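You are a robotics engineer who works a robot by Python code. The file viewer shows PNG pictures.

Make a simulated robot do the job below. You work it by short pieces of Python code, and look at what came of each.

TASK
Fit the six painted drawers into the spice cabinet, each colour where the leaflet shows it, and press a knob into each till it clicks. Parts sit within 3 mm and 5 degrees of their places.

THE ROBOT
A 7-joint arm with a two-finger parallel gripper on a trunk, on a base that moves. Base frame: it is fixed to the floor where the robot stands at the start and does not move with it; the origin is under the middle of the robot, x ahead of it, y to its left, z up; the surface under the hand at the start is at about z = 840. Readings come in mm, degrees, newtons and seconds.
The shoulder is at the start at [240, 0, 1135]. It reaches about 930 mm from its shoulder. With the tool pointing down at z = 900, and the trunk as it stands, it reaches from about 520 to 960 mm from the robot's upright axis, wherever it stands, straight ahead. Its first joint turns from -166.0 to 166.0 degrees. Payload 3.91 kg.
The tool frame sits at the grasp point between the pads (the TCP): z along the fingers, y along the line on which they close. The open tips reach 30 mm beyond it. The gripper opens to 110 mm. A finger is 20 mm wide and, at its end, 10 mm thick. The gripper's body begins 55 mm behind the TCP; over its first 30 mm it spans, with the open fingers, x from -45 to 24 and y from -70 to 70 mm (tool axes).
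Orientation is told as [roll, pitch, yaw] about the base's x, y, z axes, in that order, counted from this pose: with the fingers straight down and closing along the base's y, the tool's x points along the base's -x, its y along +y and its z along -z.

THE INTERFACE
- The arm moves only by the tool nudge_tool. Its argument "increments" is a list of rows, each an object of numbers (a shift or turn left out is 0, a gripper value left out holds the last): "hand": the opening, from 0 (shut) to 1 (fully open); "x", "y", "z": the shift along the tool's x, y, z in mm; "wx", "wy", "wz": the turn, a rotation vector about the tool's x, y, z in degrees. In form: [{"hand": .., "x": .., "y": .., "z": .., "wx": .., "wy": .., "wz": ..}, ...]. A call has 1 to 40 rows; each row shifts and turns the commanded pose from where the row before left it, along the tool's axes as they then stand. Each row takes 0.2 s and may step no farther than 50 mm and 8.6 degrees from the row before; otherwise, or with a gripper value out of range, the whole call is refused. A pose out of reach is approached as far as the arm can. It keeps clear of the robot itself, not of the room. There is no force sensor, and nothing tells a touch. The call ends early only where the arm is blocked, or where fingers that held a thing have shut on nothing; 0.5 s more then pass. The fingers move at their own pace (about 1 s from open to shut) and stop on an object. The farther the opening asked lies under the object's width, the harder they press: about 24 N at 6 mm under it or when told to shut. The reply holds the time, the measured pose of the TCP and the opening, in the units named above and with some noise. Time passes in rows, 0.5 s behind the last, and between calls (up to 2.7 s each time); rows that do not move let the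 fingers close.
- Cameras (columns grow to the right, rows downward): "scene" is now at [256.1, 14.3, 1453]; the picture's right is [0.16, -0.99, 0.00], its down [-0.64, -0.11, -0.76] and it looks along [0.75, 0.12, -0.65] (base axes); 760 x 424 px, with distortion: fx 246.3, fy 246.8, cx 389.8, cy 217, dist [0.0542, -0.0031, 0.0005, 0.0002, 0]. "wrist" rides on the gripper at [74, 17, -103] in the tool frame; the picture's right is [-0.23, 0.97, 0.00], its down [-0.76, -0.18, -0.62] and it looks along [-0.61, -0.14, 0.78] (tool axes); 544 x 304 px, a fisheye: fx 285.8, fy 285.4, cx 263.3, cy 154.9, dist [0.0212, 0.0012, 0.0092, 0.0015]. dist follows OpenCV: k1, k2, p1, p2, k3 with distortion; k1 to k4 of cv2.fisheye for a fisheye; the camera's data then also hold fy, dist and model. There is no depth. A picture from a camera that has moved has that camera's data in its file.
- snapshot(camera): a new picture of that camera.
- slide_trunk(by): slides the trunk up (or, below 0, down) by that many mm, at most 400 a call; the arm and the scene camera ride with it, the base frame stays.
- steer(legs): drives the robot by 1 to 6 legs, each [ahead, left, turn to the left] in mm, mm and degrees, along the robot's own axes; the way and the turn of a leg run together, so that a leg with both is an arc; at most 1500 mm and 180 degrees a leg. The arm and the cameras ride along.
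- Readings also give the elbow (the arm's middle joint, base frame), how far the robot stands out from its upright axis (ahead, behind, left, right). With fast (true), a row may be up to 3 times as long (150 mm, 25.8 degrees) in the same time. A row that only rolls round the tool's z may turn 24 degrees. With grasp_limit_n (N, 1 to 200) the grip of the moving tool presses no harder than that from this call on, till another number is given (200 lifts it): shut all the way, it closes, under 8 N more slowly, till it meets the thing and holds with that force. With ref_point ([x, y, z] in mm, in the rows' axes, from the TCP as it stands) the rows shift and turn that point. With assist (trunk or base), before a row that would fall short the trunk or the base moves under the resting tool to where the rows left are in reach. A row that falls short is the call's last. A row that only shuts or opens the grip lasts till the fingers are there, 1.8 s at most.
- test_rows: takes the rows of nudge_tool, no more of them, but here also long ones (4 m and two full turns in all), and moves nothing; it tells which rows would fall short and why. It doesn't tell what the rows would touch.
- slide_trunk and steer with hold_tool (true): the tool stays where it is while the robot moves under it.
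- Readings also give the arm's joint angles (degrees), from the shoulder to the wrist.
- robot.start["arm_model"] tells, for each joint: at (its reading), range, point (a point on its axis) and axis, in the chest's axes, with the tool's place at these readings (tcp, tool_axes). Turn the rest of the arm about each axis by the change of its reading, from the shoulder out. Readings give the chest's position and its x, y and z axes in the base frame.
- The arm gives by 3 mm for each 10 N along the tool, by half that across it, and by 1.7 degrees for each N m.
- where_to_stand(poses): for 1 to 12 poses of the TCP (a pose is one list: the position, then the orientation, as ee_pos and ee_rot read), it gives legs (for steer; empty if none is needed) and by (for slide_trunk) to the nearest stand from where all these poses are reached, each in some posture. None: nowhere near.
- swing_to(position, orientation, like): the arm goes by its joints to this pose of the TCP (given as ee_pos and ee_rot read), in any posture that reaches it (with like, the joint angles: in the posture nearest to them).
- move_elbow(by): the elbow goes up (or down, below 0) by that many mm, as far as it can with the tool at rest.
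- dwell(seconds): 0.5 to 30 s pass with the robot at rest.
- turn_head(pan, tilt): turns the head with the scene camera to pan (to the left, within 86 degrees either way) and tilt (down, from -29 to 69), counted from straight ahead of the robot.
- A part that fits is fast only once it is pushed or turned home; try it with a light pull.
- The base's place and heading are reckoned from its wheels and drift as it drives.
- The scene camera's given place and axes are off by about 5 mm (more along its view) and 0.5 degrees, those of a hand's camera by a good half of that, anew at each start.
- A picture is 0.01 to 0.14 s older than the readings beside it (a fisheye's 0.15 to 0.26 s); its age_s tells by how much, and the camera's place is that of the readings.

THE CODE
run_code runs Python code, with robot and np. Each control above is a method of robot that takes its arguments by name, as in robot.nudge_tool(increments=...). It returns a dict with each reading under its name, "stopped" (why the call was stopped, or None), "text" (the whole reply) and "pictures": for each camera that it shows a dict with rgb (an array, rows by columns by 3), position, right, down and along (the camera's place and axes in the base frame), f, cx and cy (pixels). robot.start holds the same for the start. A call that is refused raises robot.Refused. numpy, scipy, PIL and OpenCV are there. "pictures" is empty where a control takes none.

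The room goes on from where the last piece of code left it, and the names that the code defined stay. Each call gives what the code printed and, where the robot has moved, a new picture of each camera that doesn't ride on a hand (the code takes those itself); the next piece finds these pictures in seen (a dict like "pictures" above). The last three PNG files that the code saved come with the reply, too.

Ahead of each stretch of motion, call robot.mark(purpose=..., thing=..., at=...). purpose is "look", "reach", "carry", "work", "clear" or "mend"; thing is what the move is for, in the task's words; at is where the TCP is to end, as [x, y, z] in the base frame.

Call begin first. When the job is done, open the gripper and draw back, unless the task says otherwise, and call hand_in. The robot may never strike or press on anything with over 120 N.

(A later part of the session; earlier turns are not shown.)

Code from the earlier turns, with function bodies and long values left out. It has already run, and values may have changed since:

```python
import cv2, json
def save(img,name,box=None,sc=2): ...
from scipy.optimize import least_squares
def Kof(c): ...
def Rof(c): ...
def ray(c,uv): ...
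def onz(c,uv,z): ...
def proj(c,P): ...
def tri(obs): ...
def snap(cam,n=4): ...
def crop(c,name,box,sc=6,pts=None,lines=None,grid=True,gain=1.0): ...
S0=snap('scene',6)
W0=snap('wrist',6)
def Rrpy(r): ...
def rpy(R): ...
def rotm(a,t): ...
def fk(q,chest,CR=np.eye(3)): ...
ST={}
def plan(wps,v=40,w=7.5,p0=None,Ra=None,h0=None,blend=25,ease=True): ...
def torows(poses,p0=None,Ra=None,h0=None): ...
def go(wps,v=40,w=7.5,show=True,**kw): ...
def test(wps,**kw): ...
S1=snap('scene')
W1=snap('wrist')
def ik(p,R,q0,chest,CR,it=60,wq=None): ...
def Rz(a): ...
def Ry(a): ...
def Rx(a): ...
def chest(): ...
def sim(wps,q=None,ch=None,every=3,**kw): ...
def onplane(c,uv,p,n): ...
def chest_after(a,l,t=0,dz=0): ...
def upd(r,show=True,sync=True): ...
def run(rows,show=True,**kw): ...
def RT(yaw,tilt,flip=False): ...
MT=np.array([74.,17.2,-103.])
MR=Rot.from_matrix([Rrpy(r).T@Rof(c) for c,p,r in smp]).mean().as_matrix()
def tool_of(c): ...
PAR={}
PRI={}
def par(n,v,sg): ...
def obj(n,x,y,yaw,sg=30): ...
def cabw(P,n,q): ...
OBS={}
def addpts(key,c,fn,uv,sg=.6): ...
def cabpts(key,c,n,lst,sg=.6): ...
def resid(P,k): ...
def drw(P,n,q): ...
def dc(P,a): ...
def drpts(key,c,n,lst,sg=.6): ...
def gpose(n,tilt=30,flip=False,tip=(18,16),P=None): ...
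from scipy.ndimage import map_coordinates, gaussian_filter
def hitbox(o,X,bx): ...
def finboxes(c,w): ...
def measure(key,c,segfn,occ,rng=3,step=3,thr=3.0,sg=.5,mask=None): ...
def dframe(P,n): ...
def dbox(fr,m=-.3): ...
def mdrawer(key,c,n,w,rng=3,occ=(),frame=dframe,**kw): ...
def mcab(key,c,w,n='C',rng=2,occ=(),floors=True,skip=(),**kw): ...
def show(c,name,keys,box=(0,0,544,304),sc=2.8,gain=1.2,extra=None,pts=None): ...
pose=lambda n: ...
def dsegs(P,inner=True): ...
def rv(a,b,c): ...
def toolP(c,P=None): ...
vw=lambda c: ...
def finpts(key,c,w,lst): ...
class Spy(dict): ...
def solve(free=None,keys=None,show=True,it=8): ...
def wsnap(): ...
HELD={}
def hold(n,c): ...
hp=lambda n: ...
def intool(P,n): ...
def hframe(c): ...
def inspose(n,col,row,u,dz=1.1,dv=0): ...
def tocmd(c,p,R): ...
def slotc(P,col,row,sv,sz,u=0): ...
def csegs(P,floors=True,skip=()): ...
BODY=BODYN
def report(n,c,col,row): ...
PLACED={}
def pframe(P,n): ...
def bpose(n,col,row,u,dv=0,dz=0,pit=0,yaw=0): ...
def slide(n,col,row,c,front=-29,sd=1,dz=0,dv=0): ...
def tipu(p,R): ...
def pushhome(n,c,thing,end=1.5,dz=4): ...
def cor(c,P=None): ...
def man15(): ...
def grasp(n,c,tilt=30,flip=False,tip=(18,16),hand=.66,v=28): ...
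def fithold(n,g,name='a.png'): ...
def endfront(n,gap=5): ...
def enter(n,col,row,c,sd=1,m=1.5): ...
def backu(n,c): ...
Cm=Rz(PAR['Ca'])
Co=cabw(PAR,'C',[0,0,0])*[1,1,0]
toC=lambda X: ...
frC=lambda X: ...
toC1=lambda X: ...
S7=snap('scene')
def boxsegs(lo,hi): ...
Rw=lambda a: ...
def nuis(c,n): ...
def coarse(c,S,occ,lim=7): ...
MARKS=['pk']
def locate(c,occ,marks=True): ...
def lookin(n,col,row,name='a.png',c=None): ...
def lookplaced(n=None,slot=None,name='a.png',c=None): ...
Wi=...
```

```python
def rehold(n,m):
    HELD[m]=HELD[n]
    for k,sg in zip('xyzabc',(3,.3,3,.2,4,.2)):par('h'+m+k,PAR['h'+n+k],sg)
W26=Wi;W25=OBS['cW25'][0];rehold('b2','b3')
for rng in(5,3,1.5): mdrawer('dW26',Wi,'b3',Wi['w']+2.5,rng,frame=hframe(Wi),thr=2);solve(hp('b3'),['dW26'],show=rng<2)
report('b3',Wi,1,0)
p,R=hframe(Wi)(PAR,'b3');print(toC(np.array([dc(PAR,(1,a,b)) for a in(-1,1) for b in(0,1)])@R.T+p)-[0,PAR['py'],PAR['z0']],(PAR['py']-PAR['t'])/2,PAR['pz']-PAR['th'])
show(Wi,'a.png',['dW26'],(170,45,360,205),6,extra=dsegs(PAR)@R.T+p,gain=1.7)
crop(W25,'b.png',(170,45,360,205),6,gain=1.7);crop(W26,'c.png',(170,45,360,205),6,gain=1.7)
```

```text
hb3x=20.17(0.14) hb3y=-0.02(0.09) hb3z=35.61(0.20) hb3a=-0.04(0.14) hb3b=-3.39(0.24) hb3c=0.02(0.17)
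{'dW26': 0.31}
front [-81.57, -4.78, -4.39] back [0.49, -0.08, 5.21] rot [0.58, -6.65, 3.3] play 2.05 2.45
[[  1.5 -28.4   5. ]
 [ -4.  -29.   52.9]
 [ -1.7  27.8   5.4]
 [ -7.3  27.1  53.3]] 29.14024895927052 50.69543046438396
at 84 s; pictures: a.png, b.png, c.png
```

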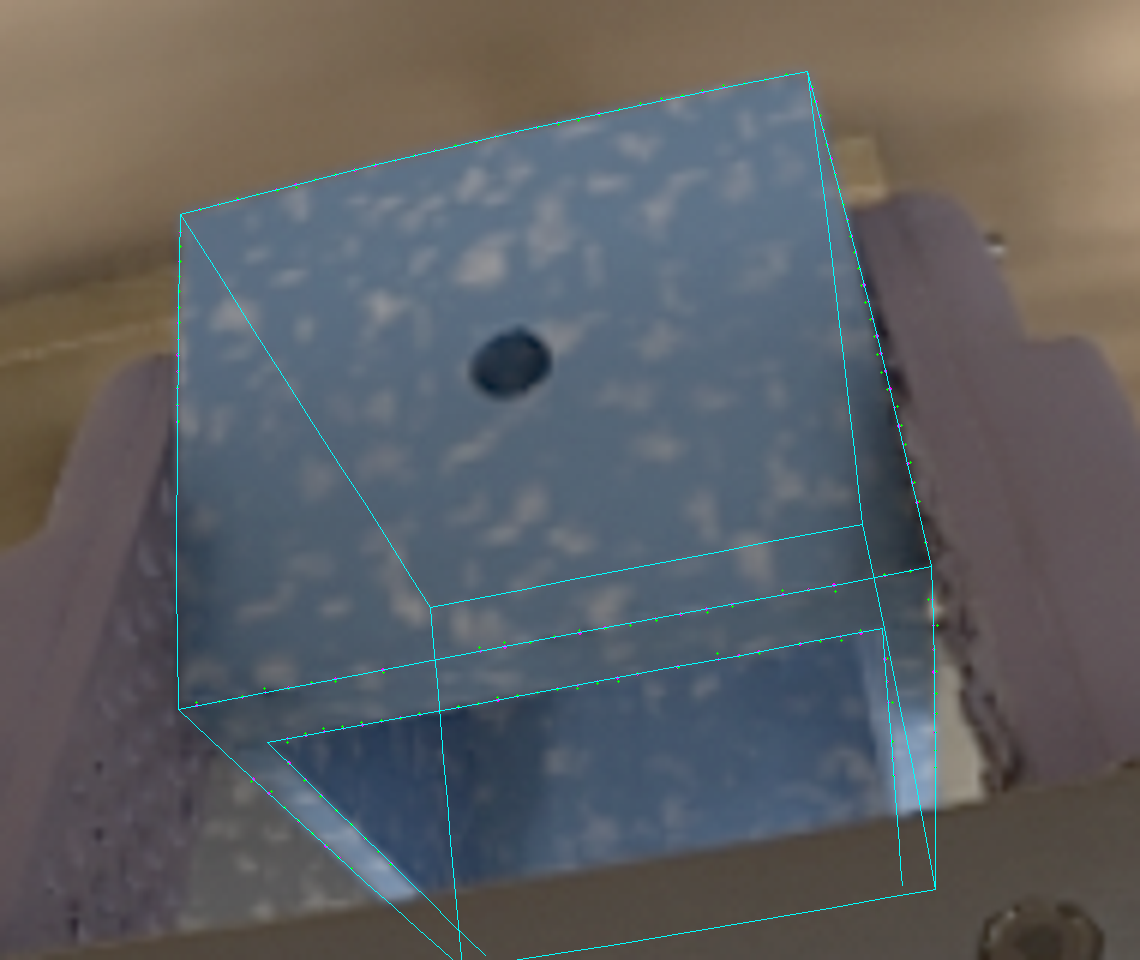

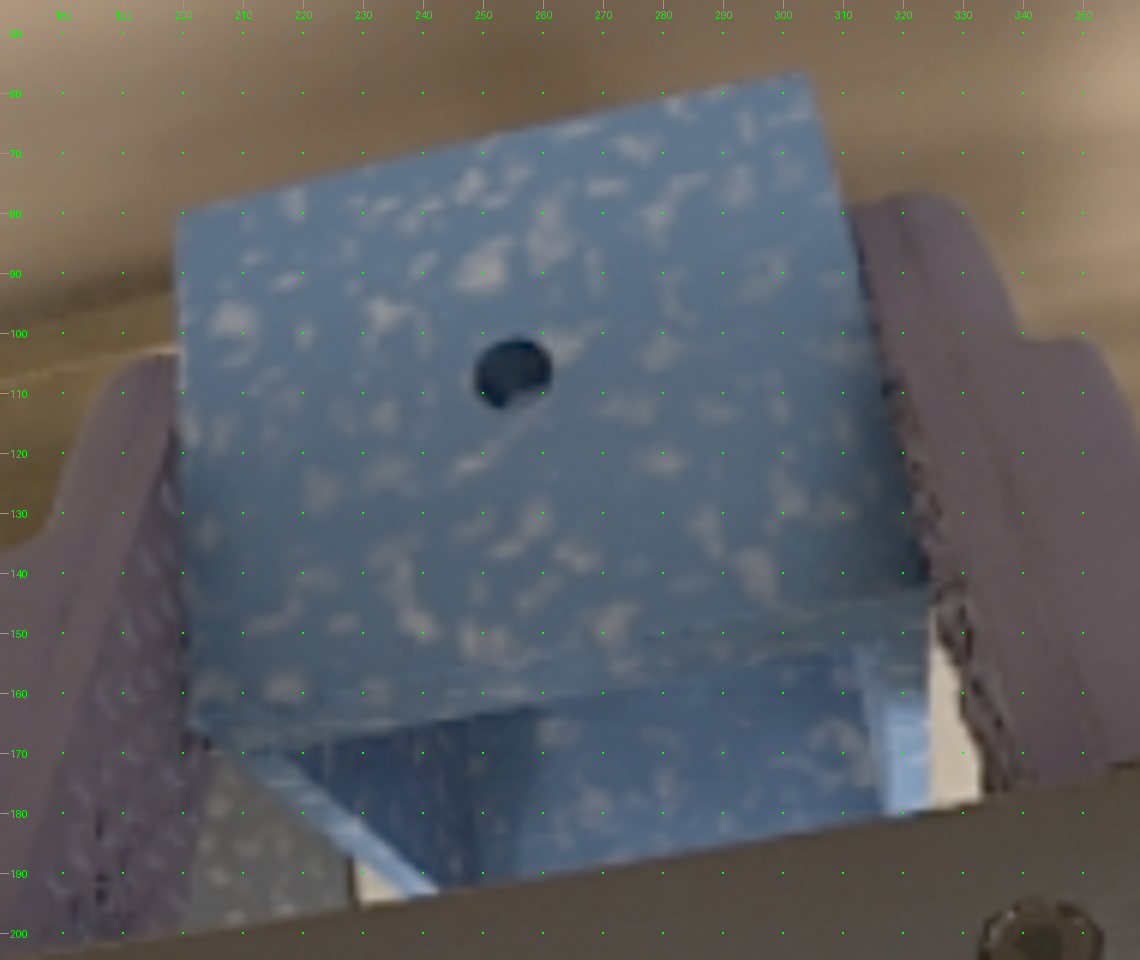

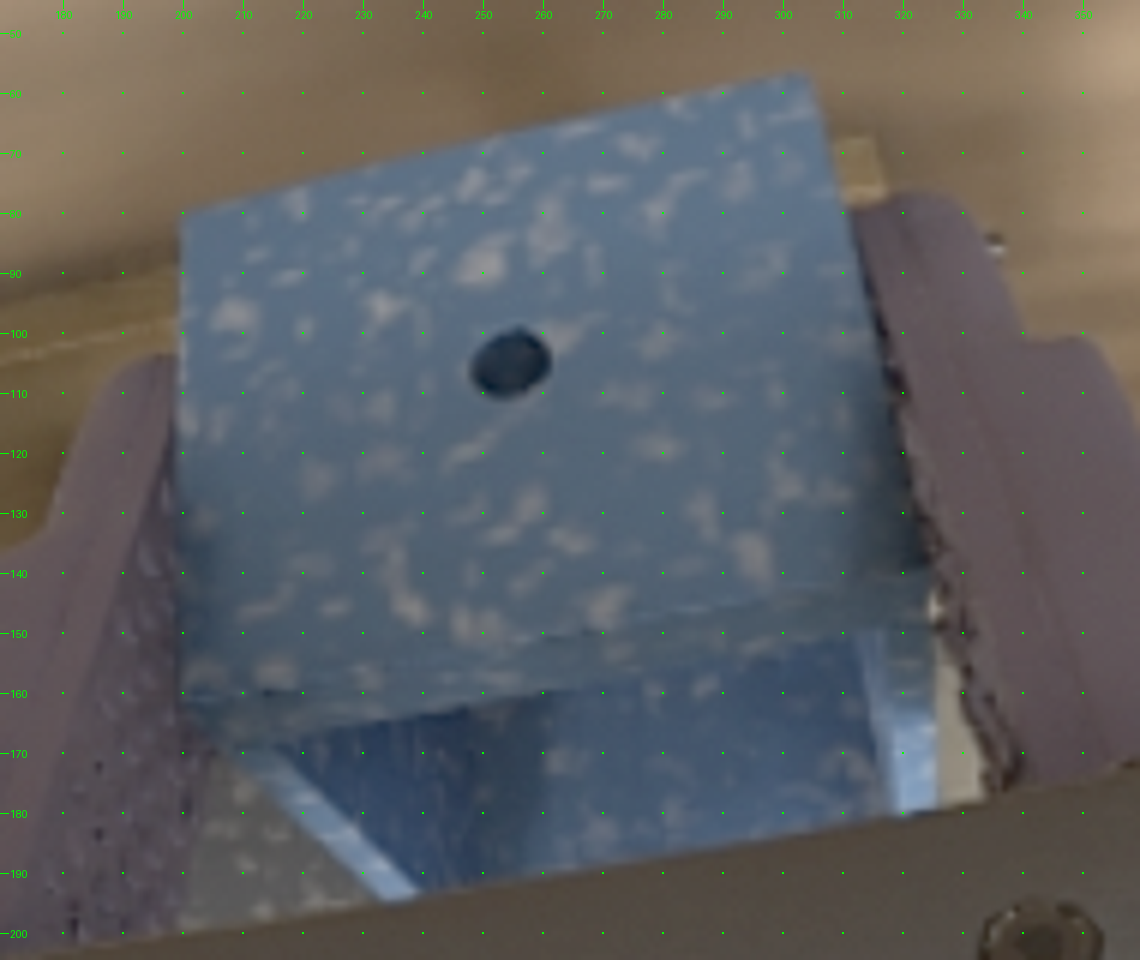

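```python
robot.mark(purpose='mend',thing='blue drawer',at=inspose('b3',1,0,endfront('b3'))[0].round().tolist())
go([(*bpose('b3',1,0,-13,2,2.5,4,3),None,12),(*bpose('b3',1,0,-5.5,2.3,2.3,4,3),None,6)])
Wi=lookin('b3',1,0)
```

```text
None t 85.4 pos [750.9, 247.7, 929.4] rot [0.0, -30.7, -1.6] w 56.2 err [-0.7 -0.4 -1.2] [-0.   0.  -0.2] 
   q [6.7, 103.8, -102.2, 125.6, 66.4, -86.2, 119.1] elb [743.3, -80.6, 1212.2] chest [290.7, -38.6, 1134.2] base [154.5, -26.8, -4.5]
py=66.22(0.18) pz=58.19(0.16) z0=891.84(0.49) Cx=833.52(0.58) Cy=177.49(0.32) Ca=-4.37(0.11) hb3x=21.13(0.30) hb3y=-0.07(0.11) hb3z=35.70(0.47) hb3a=-0.02(0.13) hb3b=-4.27(0.22) hb3c=0.07(0.16)
{'pkW20': 0.41, 'pkW25': 0.8, 'dW26': 1.69, 'cW26': 0.26, 'pkW26': 0.72, 'dW27': 0.47, 'cW27': 0.28, 'pkW27': 0.23}
nuis [0.47, -0.72, 0.02, -0.04, 0.01, -0.05] npts 54
front [-87.43, -3.43, -4.15] back [-5.06, 0.71, 3.0] rot [0.04, -4.95, 2.87] play 2.08 2.44
at 85 s; pictures: scene, a.png
```

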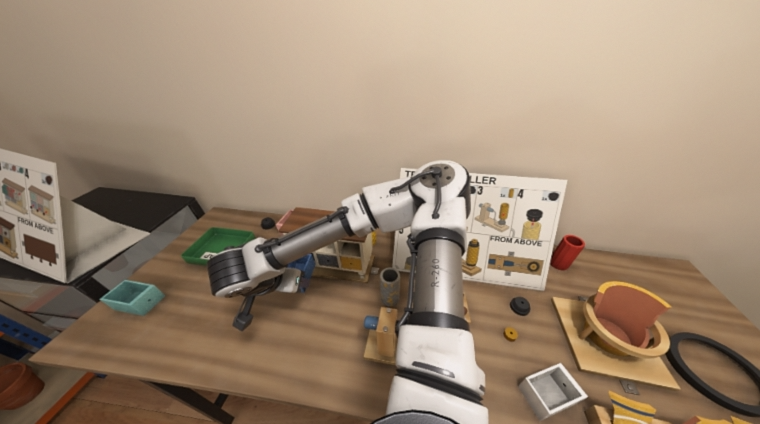

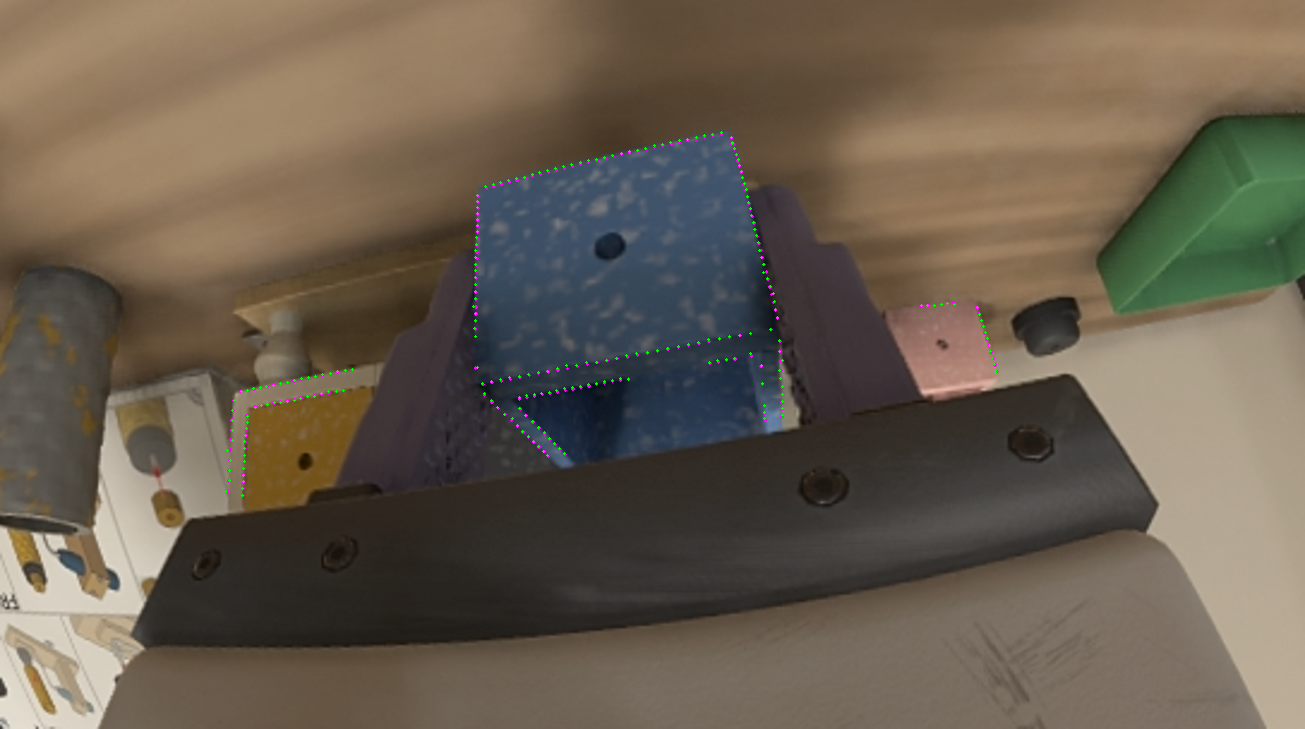

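```python
OBS.pop('dW26');Wi=lookin('b3',1,0,c=Wi)
def enter(n,col,row,c,sd=1,m=2.5):
    seq=[(-3,m,m,4,3),(-.5,m,m,4,3),(1.3,m,m,4,3),(1.8,m/2,m/2,4,3),(2.1,0,0,4,3),(2.5,-1.1,-1.2,4,3),(3.2,-2,-2.2,4,3),(5,-1.6,-1.8,4,3),(7,-1,-1.2,3.5,2.6)]
    run(torows([(*tocmd(c,*bpose(n,col,row,u,sd*a,b,pi,sd*yw)),ST['hand']) for u,a,b,pi,yw in seq]))
robot.mark(purpose='carry',thing='blue drawer',at=inspose('b3',1,0,endfront('b3'))[0].round().tolist())
enter('b3',1,0,Wi)
Wi=lookin('b3',1,0);print(backu('b3',Wi))
if backu('b3',Wi)>4.2:
    slide('b3',1,0,Wi,front=endfront('b3',6));Wi=lookin('b3',1,0,'b.png')
```

```text
py=66.22(0.18) pz=58.19(0.16) z0=891.83(0.49) Cx=833.53(0.58) Cy=177.51(0.32) Ca=-4.36(0.11) hb3x=21.50(0.30) hb3y=-0.06(0.12) hb3z=35.60(0.48) hb3a=0.00(0.14) hb3b=-4.17(0.23) hb3c=0.01(0.17)
{'pkW19': 0.52, 'pkW20': 0.41, 'pkW25': 0.8, 'cW26': 0.26, 'pkW26': 0.72, 'dW27': 0.27, 'cW27': 0.28, 'pkW27': 0.23}
nuis [0.46, -0.73, 0.02, -0.04, 0.01, -0.05] npts 54
front [-87.8, -3.44, -4.25] back [-5.42, 0.6, 2.74] rot [0.06, -4.85, 2.8] play 2.07 2.44
None t 87.5 pos [764.9, 245.0, 929.5] rot [-0.3, -29.7, -1.2] w 56.2 err [-1.2 -0.8 -0.3] [-0.4 -0.3  0.2] 
   q [8.1, 103.2, -101.7, 123.6, 67.1, -85.0, 115.5] elb [743.7, -91.5, 1210.1] chest [290.4, -38.7, 1134.3] base [154.6, -26.8, -4.5]
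py=66.18(0.18) pz=58.14(0.16) z0=891.88(0.49) Cx=833.43(0.57) Cy=177.45(0.31) Ca=-4.36(0.11) hb3x=21.53(0.28) hb3y=-0.07(0.11) hb3z=35.59(0.46) hb3a=-0.01(0.12) hb3b=-4.16(0.17) hb3c=-0.01(0.15)
{'cW26': 0.26, 'pkW26': 0.72, 'dW27': 0.27, 'cW27': 0.28, 'pkW27': 0.23, 'dW28': 0.23, 'cW28': 0.31, 'pkW28': 0.62}
nuis [-0.04, 1.18, 0.34, 0.06, -0.07, 0.07] npts 61
front [-74.49, -3.61, -3.62] back [7.95, 0.84, 1.93] rot [-0.06, -3.85, 3.08] play 2.04 2.39
6.324452534621478
None t 89.2 pos [810.3, 245.7, 934.6] rot [0.2, -25.9, -4.6] w 56.2 err [-1.9  0.   0.1] [-0.1 -0.4  0.2] 
   q [9.6, 102.3, -100.4, 115.1, 71.7, -82.5, 108.4] elb [743.0, -98.0, 1203.8] chest [290.5, -39.2, 1134.1] base [154.6, -26.8, -4.5]
py=66.14(0.18) pz=58.11(0.16) z0=891.94(0.48) Cx=833.39(0.55) Cy=177.46(0.30) Ca=-4.39(0.11) hb3x=21.49(0.28) hb3y=-0.07(0.10) hb3z=35.63(0.46) hb3a=-0.03(0.11) hb3b=-4.29(0.15) hb3c=-0.00(0.15)
{'cW27': 0.27, 'pkW27': 0.24, 'dW28': 0.24, 'cW28': 0.3, 'pkW28': 0.62, 'dW29': 0.26, 'cW29': 0.29, 'pkW29': 0.32}
nuis [-0.02, 0.17, -0.7, -0.04, 0.06, 0.0] npts 201
front [-31.89, -0.06, 0.74] back [50.84, -0.23, 0.72] rot [0.14, 0.01, -0.12] play 2.04 2.34
at 89 s; pictures: scene, a.png, b.png
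```

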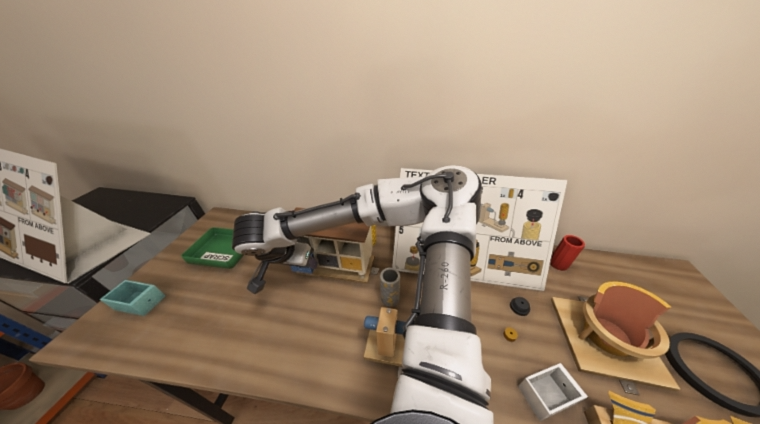

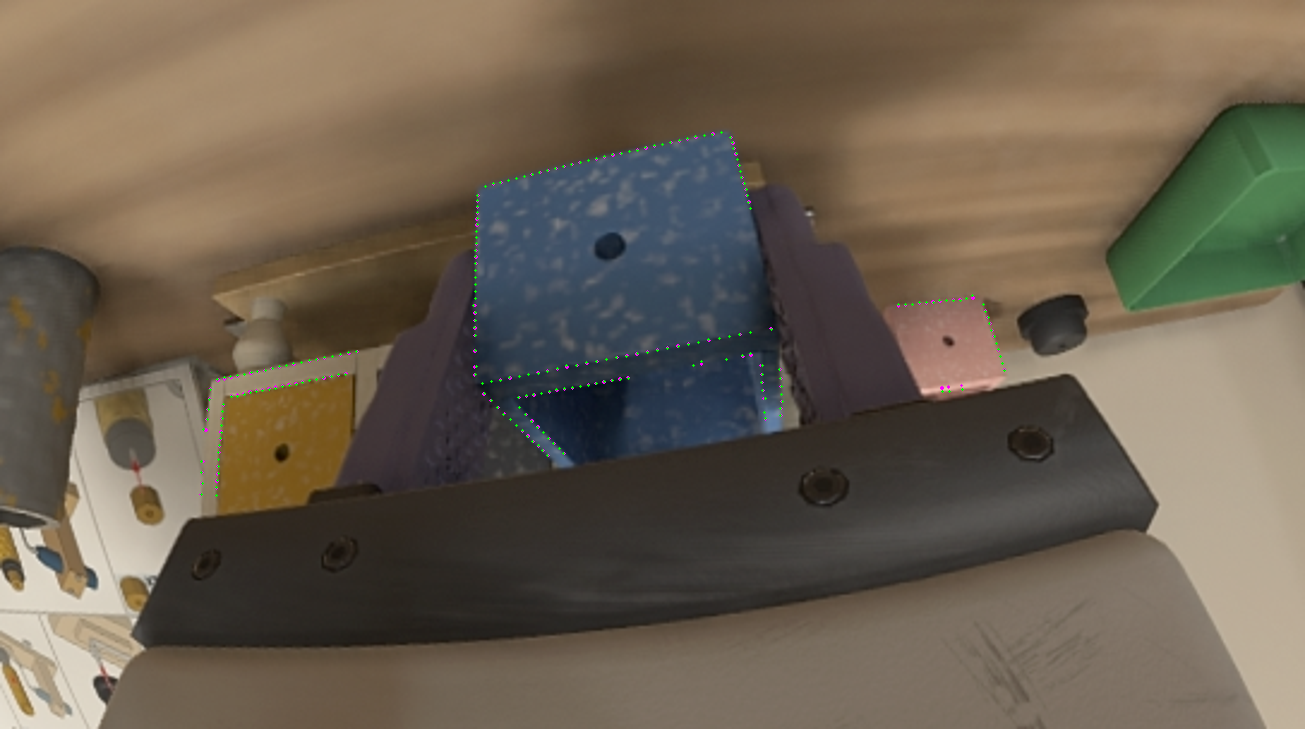

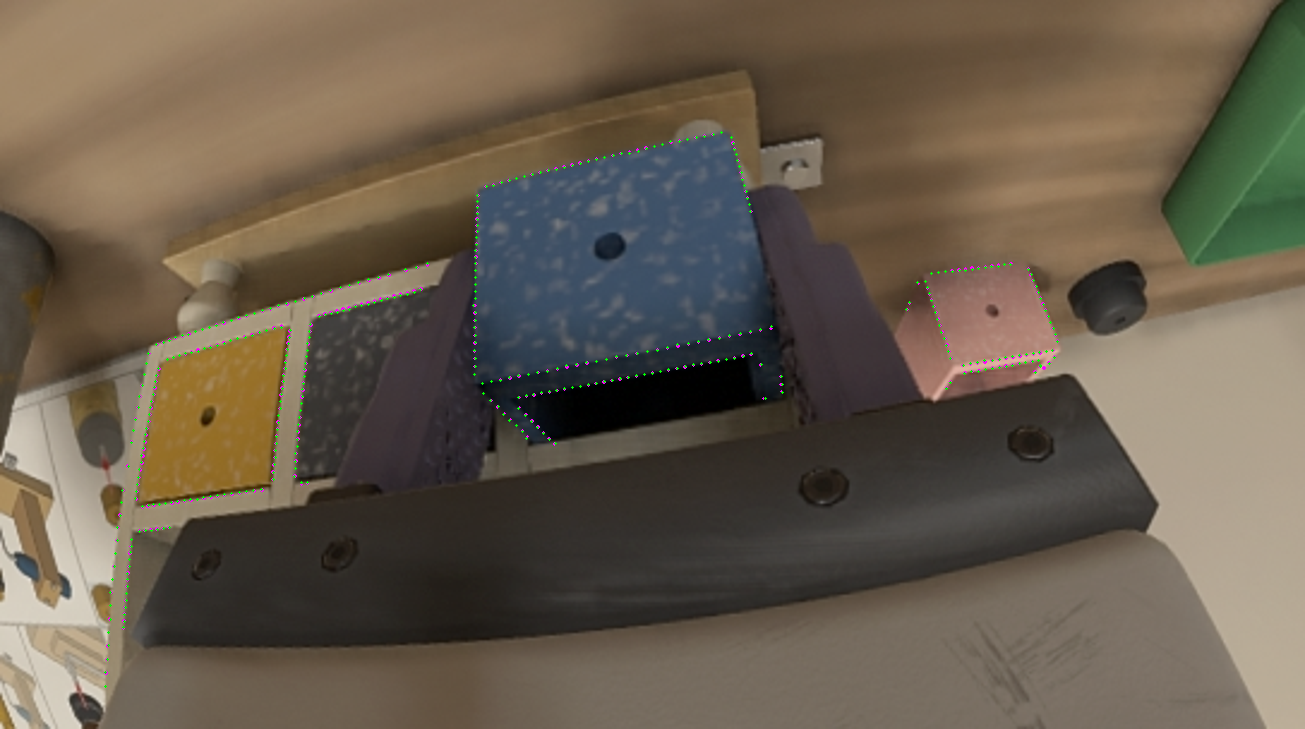

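```python
def pushhome(n,c,thing,end=.8,dz=4,dtilt=0):
    eu=Rz(PAR['Ca'])[:,0];tp,tR=toolP(c);fr=(hframe(c)(PAR,n)[0]-cabw(PAR,'C',[0,0,0]))@eu
    p=ST['p'];R=ST['R'];u0=tipu(tp,tR)
    def P(u,f=1,h=.6):
        D=Rz(PAR['Ca'])@Ry(-dtilt*f)@Rz(-PAR['Ca']);return (p+eu*(u-tipu(tp,D@tR))+[0,0,dz*f],D@R,h)
    robot.mark(purpose='work',thing=thing,at=P(end)[0].round().tolist())
    b=fr-6
    ps=[(p,R,.6),P(u0-6,.25),P((u0+b)/2-4,.7),P(b),P(b,1,.3)]+[P(u,1,.3) for u in [b+4,b+9]+list(np.linspace(b+9,end-5,int((end-14-b)/8)+2)[1:])+[end-2,end]]
    run(torows(ps))
pushhome('b3',Wi,'blue drawer',dtilt=6)
Wp=lookplaced('bl',(1,0))
crop(S7,'b.png',(490,260,700,424),6.5,gain=1.2)
crop(W0,'c.png',(0,0,260,210),5,gain=1.2)
```

```text
None t 93.8 pos [811.9, 243.9, 936.4] rot [0.2, -31.1, -4.7] w 33.5 err [-5.3 -1.4 -2.1] [-0.1  0.4  0.1] 
   q [8.5, 104.3, -102.3, 117.1, 67.5, -83.1, 112.4] elb [737.7, -92.8, 1216.2] chest [290.3, -39.4, 1134.8] base [154.5, -26.8, -4.5]
nuis [1.45, 0.25, -0.07, 0.03, -0.07, 0.03] tip u -1.51
at 94 s; pictures: scene, a.png, b.png, c.png
```

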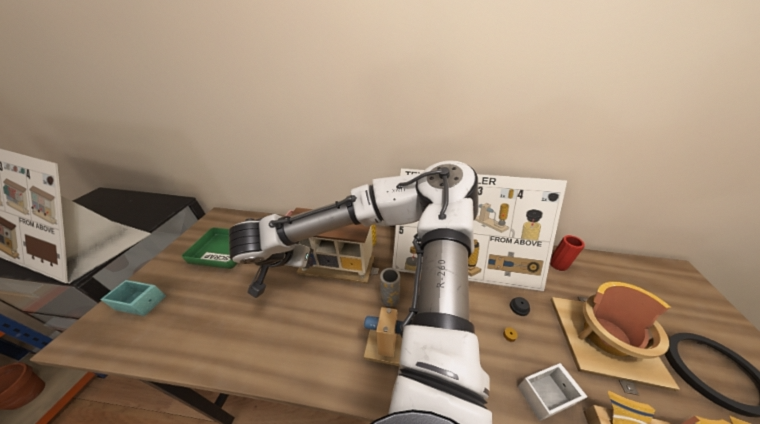

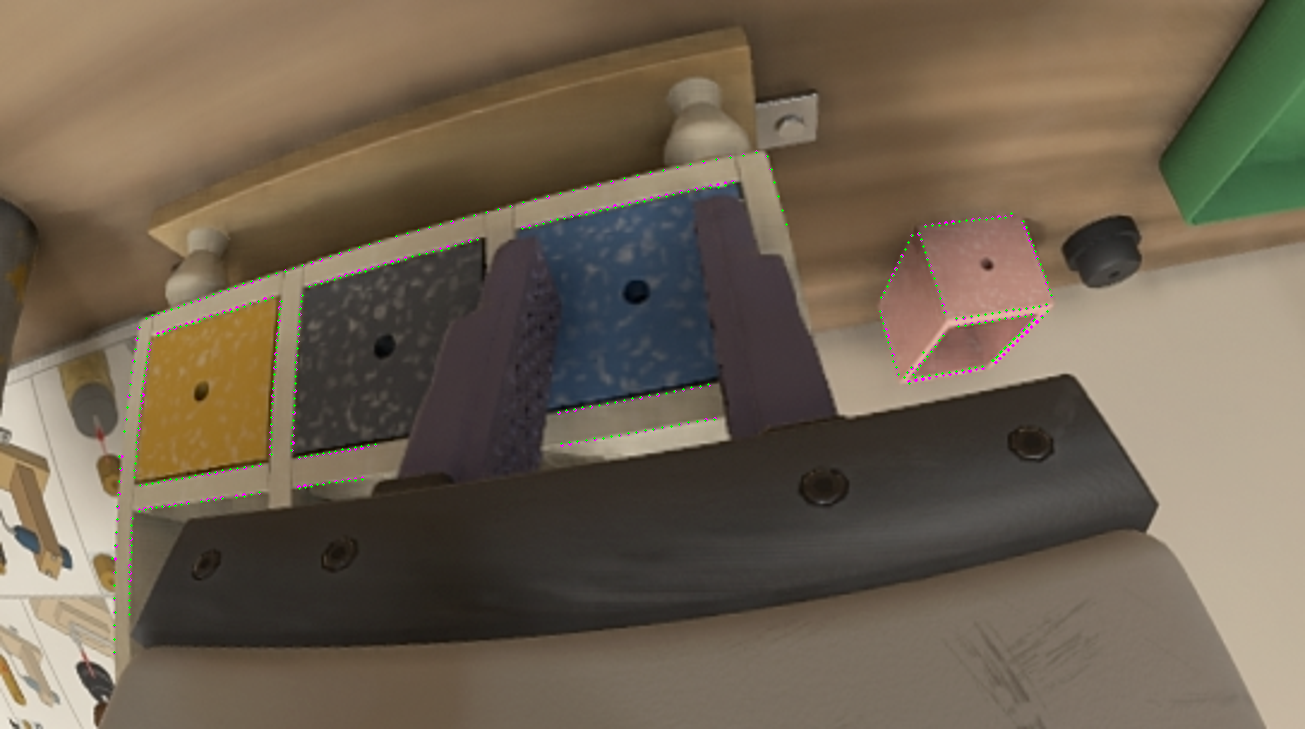

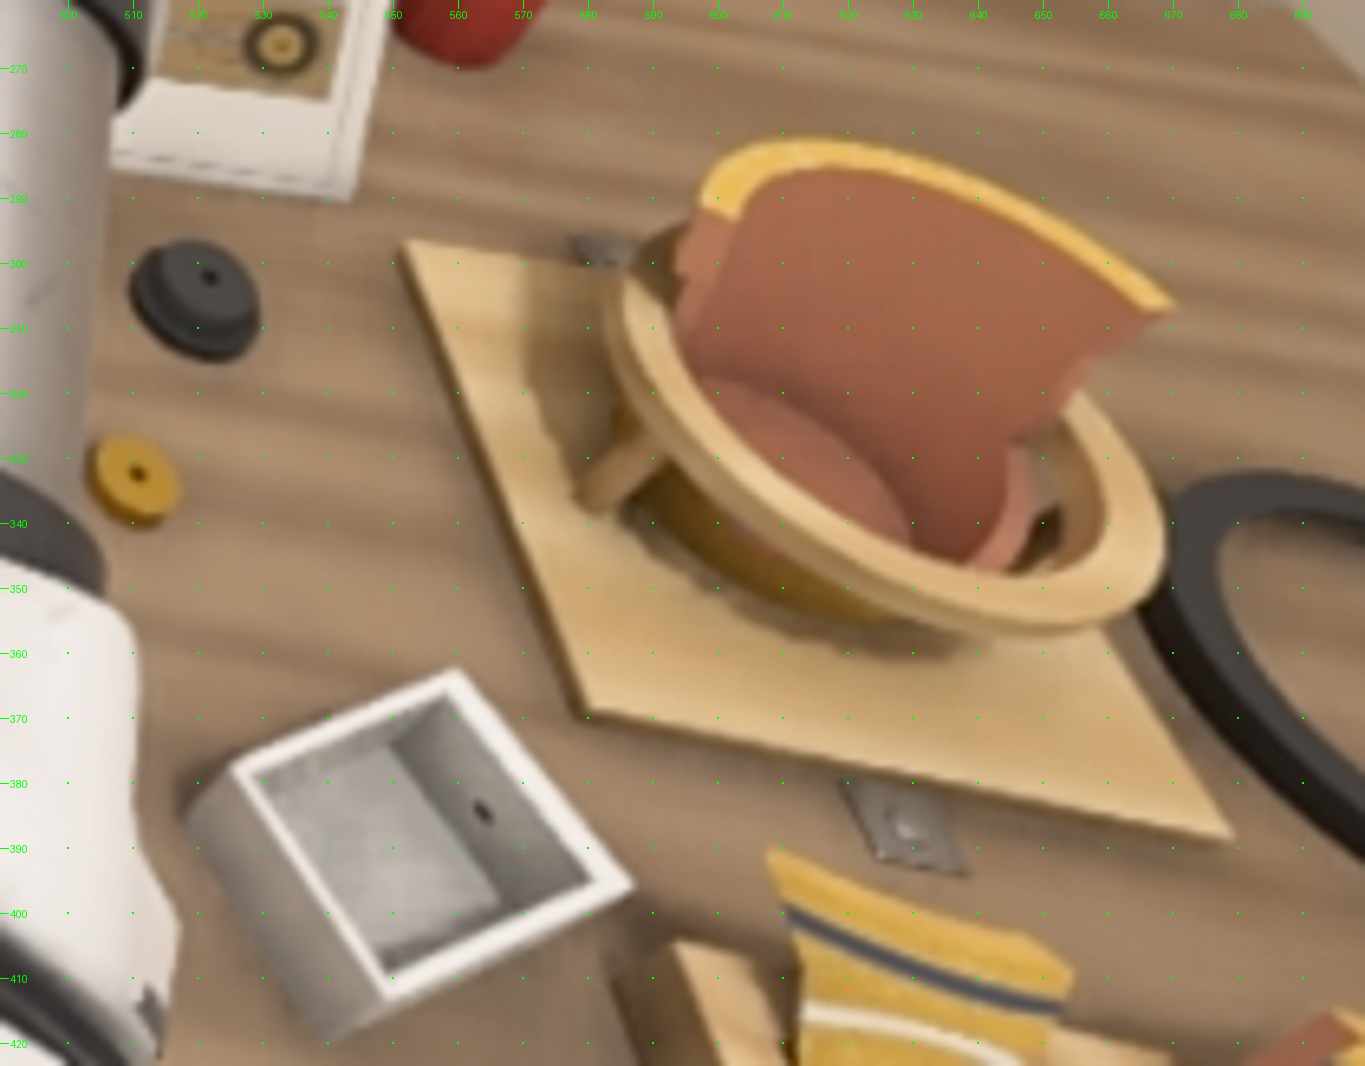

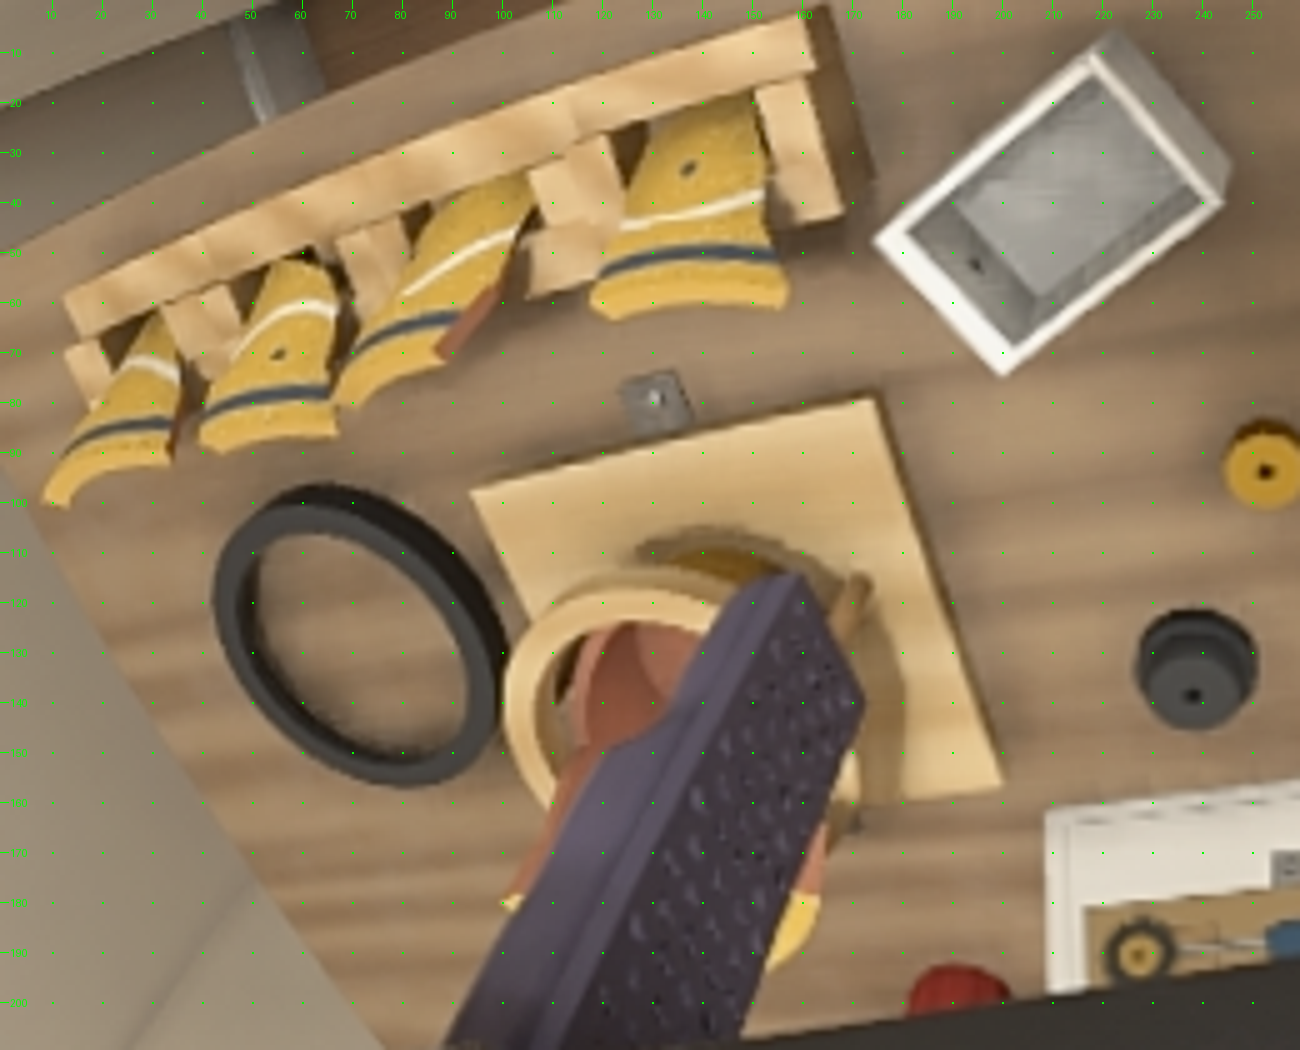

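```python
X=np.r_[drw(PAR,'ye',[dc(PAR,a) for a in[(1,1,1),(0,1,1),(0,-1,1),(1,-1,1),(0,1,0),(0,-1,0)]]),drw(PAR,'te',[dc(PAR,a) for a in[(1,1,1),(0,-1,1),(1,-1,1),(0,1,0),(0,-1,0)]]),cabw(PAR,'C',[slotc(PAR,-1,0,-1,0),slotc(PAR,-1,0,1,0),slotc(PAR,-1,0,-1,1),slotc(PAR,-1,0,1,1),slotc(PAR,-1,1,-1,1)]),frC([[92,112,1016.5],[92,-112,1016.5]])]
U=[(74.5,337),(105,350),(135.5,322),(107.5,312.3),(120,358.3),(149,332.3),(98.7,299),(154,284.3),(124.5,279),(143.5,315),(165,295),(361.3,269.8),(341.5,267),(360.7,258.3),(339.7,255.3),(359.5,242.3),(296,207),(373,215.5)]
def scor(c,x):
    d=dict(c);M=Rof(c);d['position']=c['position']+M@x[:3];M=M@rv(*x[3:]);d['right'],d['down'],d['along']=M.T;return d
r=least_squares(lambda x:np.r_[(proj(scor(S7,x),X)-U).ravel()/.5,x[:3]/6,x[3:]/.6],np.zeros(6));SX=r.x;print(SX.round(2).tolist(),np.abs(r.fun).max())
sc=lambda c:scor(c,SX)
Wc=onz(sc(S7),[(524.5,377.7),(549,413.7),(587.3,395.7),(560,362)],888.5);print(Wc)
f=(Wc[2]+Wc[3])/2;d=(Wc[0]+Wc[1])/2-f;obj('wh',f[0],f[1],np.degrees(np.arctan2(d[1],d[0])));print([PAR[k] for k in pose('wh')],[PAR[k] for k in pose('wh0')])
def moved(c,a,b):
    D=Rz(PAR[b+'a']-PAR[a+'a']);d=dict(c);d['position']=D@(c['position']-[PAR[a+'x'],PAR[a+'y'],0])+[PAR[b+'x'],PAR[b+'y'],0]
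    for k in('right','down','along'):d[k]=D@c[k]
    return d
W0m=moved(cor(W0),'wh0','wh');W1m=moved(cor(W1),'C1','C')
OB={}
for n,a,b in[('shard top L',(607.5,390),(156,61)),('shard top R',(654.5,408.5),(117.5,59)),('rack corner',(593,404),(168.5,42.3)),('plate corner',(580,368.3),(174.5,79)),('pot top L',(597,291),(163,178)),('pot top R',(670.5,306.5),(99.5,180))]:
    OB[n],e=tri([(sc(S7),a),(W0m,b)]);print(n,OB[n],e)
ra=[(585.5,308),(590,322),(600,334),(615,346),(630,352),(645,354.3),(660,352),(668.5,343),(665,330),(657,320.5)];rb=[(100.5,140),(104,128),(113,119.5),(125,117),(138,119),(103,152),(108,160)]
def fr(x):return np.r_[np.linalg.norm(onz(sc(S7),ra,x[2])[:,:2]-x[:2],axis=1),np.linalg.norm(onz(W0m,rb,x[2])[:,:2]-x[:2],axis=1)]-x[3]
ring=least_squares(fr,[720,-520,920,80]).x;print('ring',ring)
print('rod top',tri([(moved(sc(S1),'C1','C'),(595.5,321.5)),(W1m,(203,21.5))]))
def handpts(w):
    g=lambda lo,hi:np.stack(np.meshgrid(*[np.linspace(a,b,max(2,int((b-a)/6))) for a,b in zip(lo,hi)]),-1).reshape(-1,3)
    return dict(body=g((-24,-70,-110),(24,70,-55)),bump=g((-45,-25,-100),(-24,25,-55)),cam=g((-23,-13,-26),(23,13,2))@MR.T+MT,fin=np.r_[g((-10,w/2,-55),(10,w/2+17,30)),g((-10,-w/2-17,-55),(10,-w/2,30))])
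an=np.linspace(0,2*np.pi,90);RP=np.c_[ring[0]+ring[3]*np.cos(an),ring[1]+ring[3]*np.sin(an),0*an+ring[2]]
SH=np.linspace(OB['shard top L'],OB['shard top R'],15);RK=np.linspace(OB['rack corner'],OB['rack corner']+[-60,5,0],10)
from scipy.spatial.distance import cdist
for tilt,fl in[(30,0),(26,0),(22,0),(18,0),(22,1)]:
    p,R=gpose('wh',tilt,fl,(17,20));print(tilt,fl,{k:[int(cdist(v@R.T+p,o).min()) for o in(RP,SH,RK,[OB['pot top L']])] for k,v in handpts(72).items()})
```

```text
[-6.38, 3.92, 2.9, 0.23, 0.24, -0.38] 2.63290826830314
[[ 606.4 -278.6  888.5]
 [ 555.2 -302.   888.5]
 [ 590.8 -382.5  888.5]
 [ 643.3 -359.1  888.5]]
[617.0738489024126, -370.816687282109, 114.2496804728686] [np.float64(612.2308874839539), np.float64(-374.1286862360539), np.float64(113.48420653617181)]
shard top L [ 594.6 -403.1  917.9] [array([-0.2, -0.2]), array([-0.1, -0.1])]
shard top R [ 568.7 -442.9  943.3] [array([0., 0.]), array([0., 0.])]
rack corner [ 581.7 -390.3  881.3] [array([-0.2, -0.2]), array([-0.2, -0.2])]
plate corner [ 648.4 -412.   859.1] [array([0., 0.]), array([0., 0.])]
pot top L [ 765.4 -453.7  966.2] [array([-0.2,  0.8]), array([-0.1,  1.1])]
pot top R [ 736.9 -563.6  977.8] [array([-0.5,  0.5]), array([-0.3,  0.7])]
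ring [ 720.  -490.1  939.5   66.7]
rod top (array([ 648.2, -145.3, 1016.5]), [array([-2. , -1.3]), array([-2.8, -1.4])])
30 0 {'body': [23, 2, 56, 70], 'bump': [73, 32, 65, 134], 'cam': [1, 68, 118, 97], 'fin': [51, 2, 1, 119]}
26 0 {'body': [32, 1, 56, 77], 'bump': [81, 37, 67, 142], 'cam': [2, 64, 117, 97], 'fin': [55, 1, 3, 122]}
22 0 {'body': [40, 1, 57, 85], 'bump': [89, 41, 68, 149], 'cam': [3, 61, 116, 98], 'fin': [60, 4, 4, 126]}
18 0 {'body': [47, 2, 58, 94], 'bump': [96, 46, 70, 157], 'cam': [11, 58, 116, 101], 'fin': [65, 7, 4, 130]}
22 1 {'body': [40, 1, 57, 85], 'bump': [21, 21, 61, 98], 'cam': [125, 111, 140, 173], 'fin': [60, 4, 4, 126]}
at 94 s; pictures: none, as the robot has not moved
```

```python
crop(S0,'a.png',(560,235,720,400),7);crop(W1,'b.png',(0,0,150,190),6);crop(S1,'c.png',(630,270,760,424),6)
```

```text
at 94 s; pictures: a.png, b.png, c.png
```

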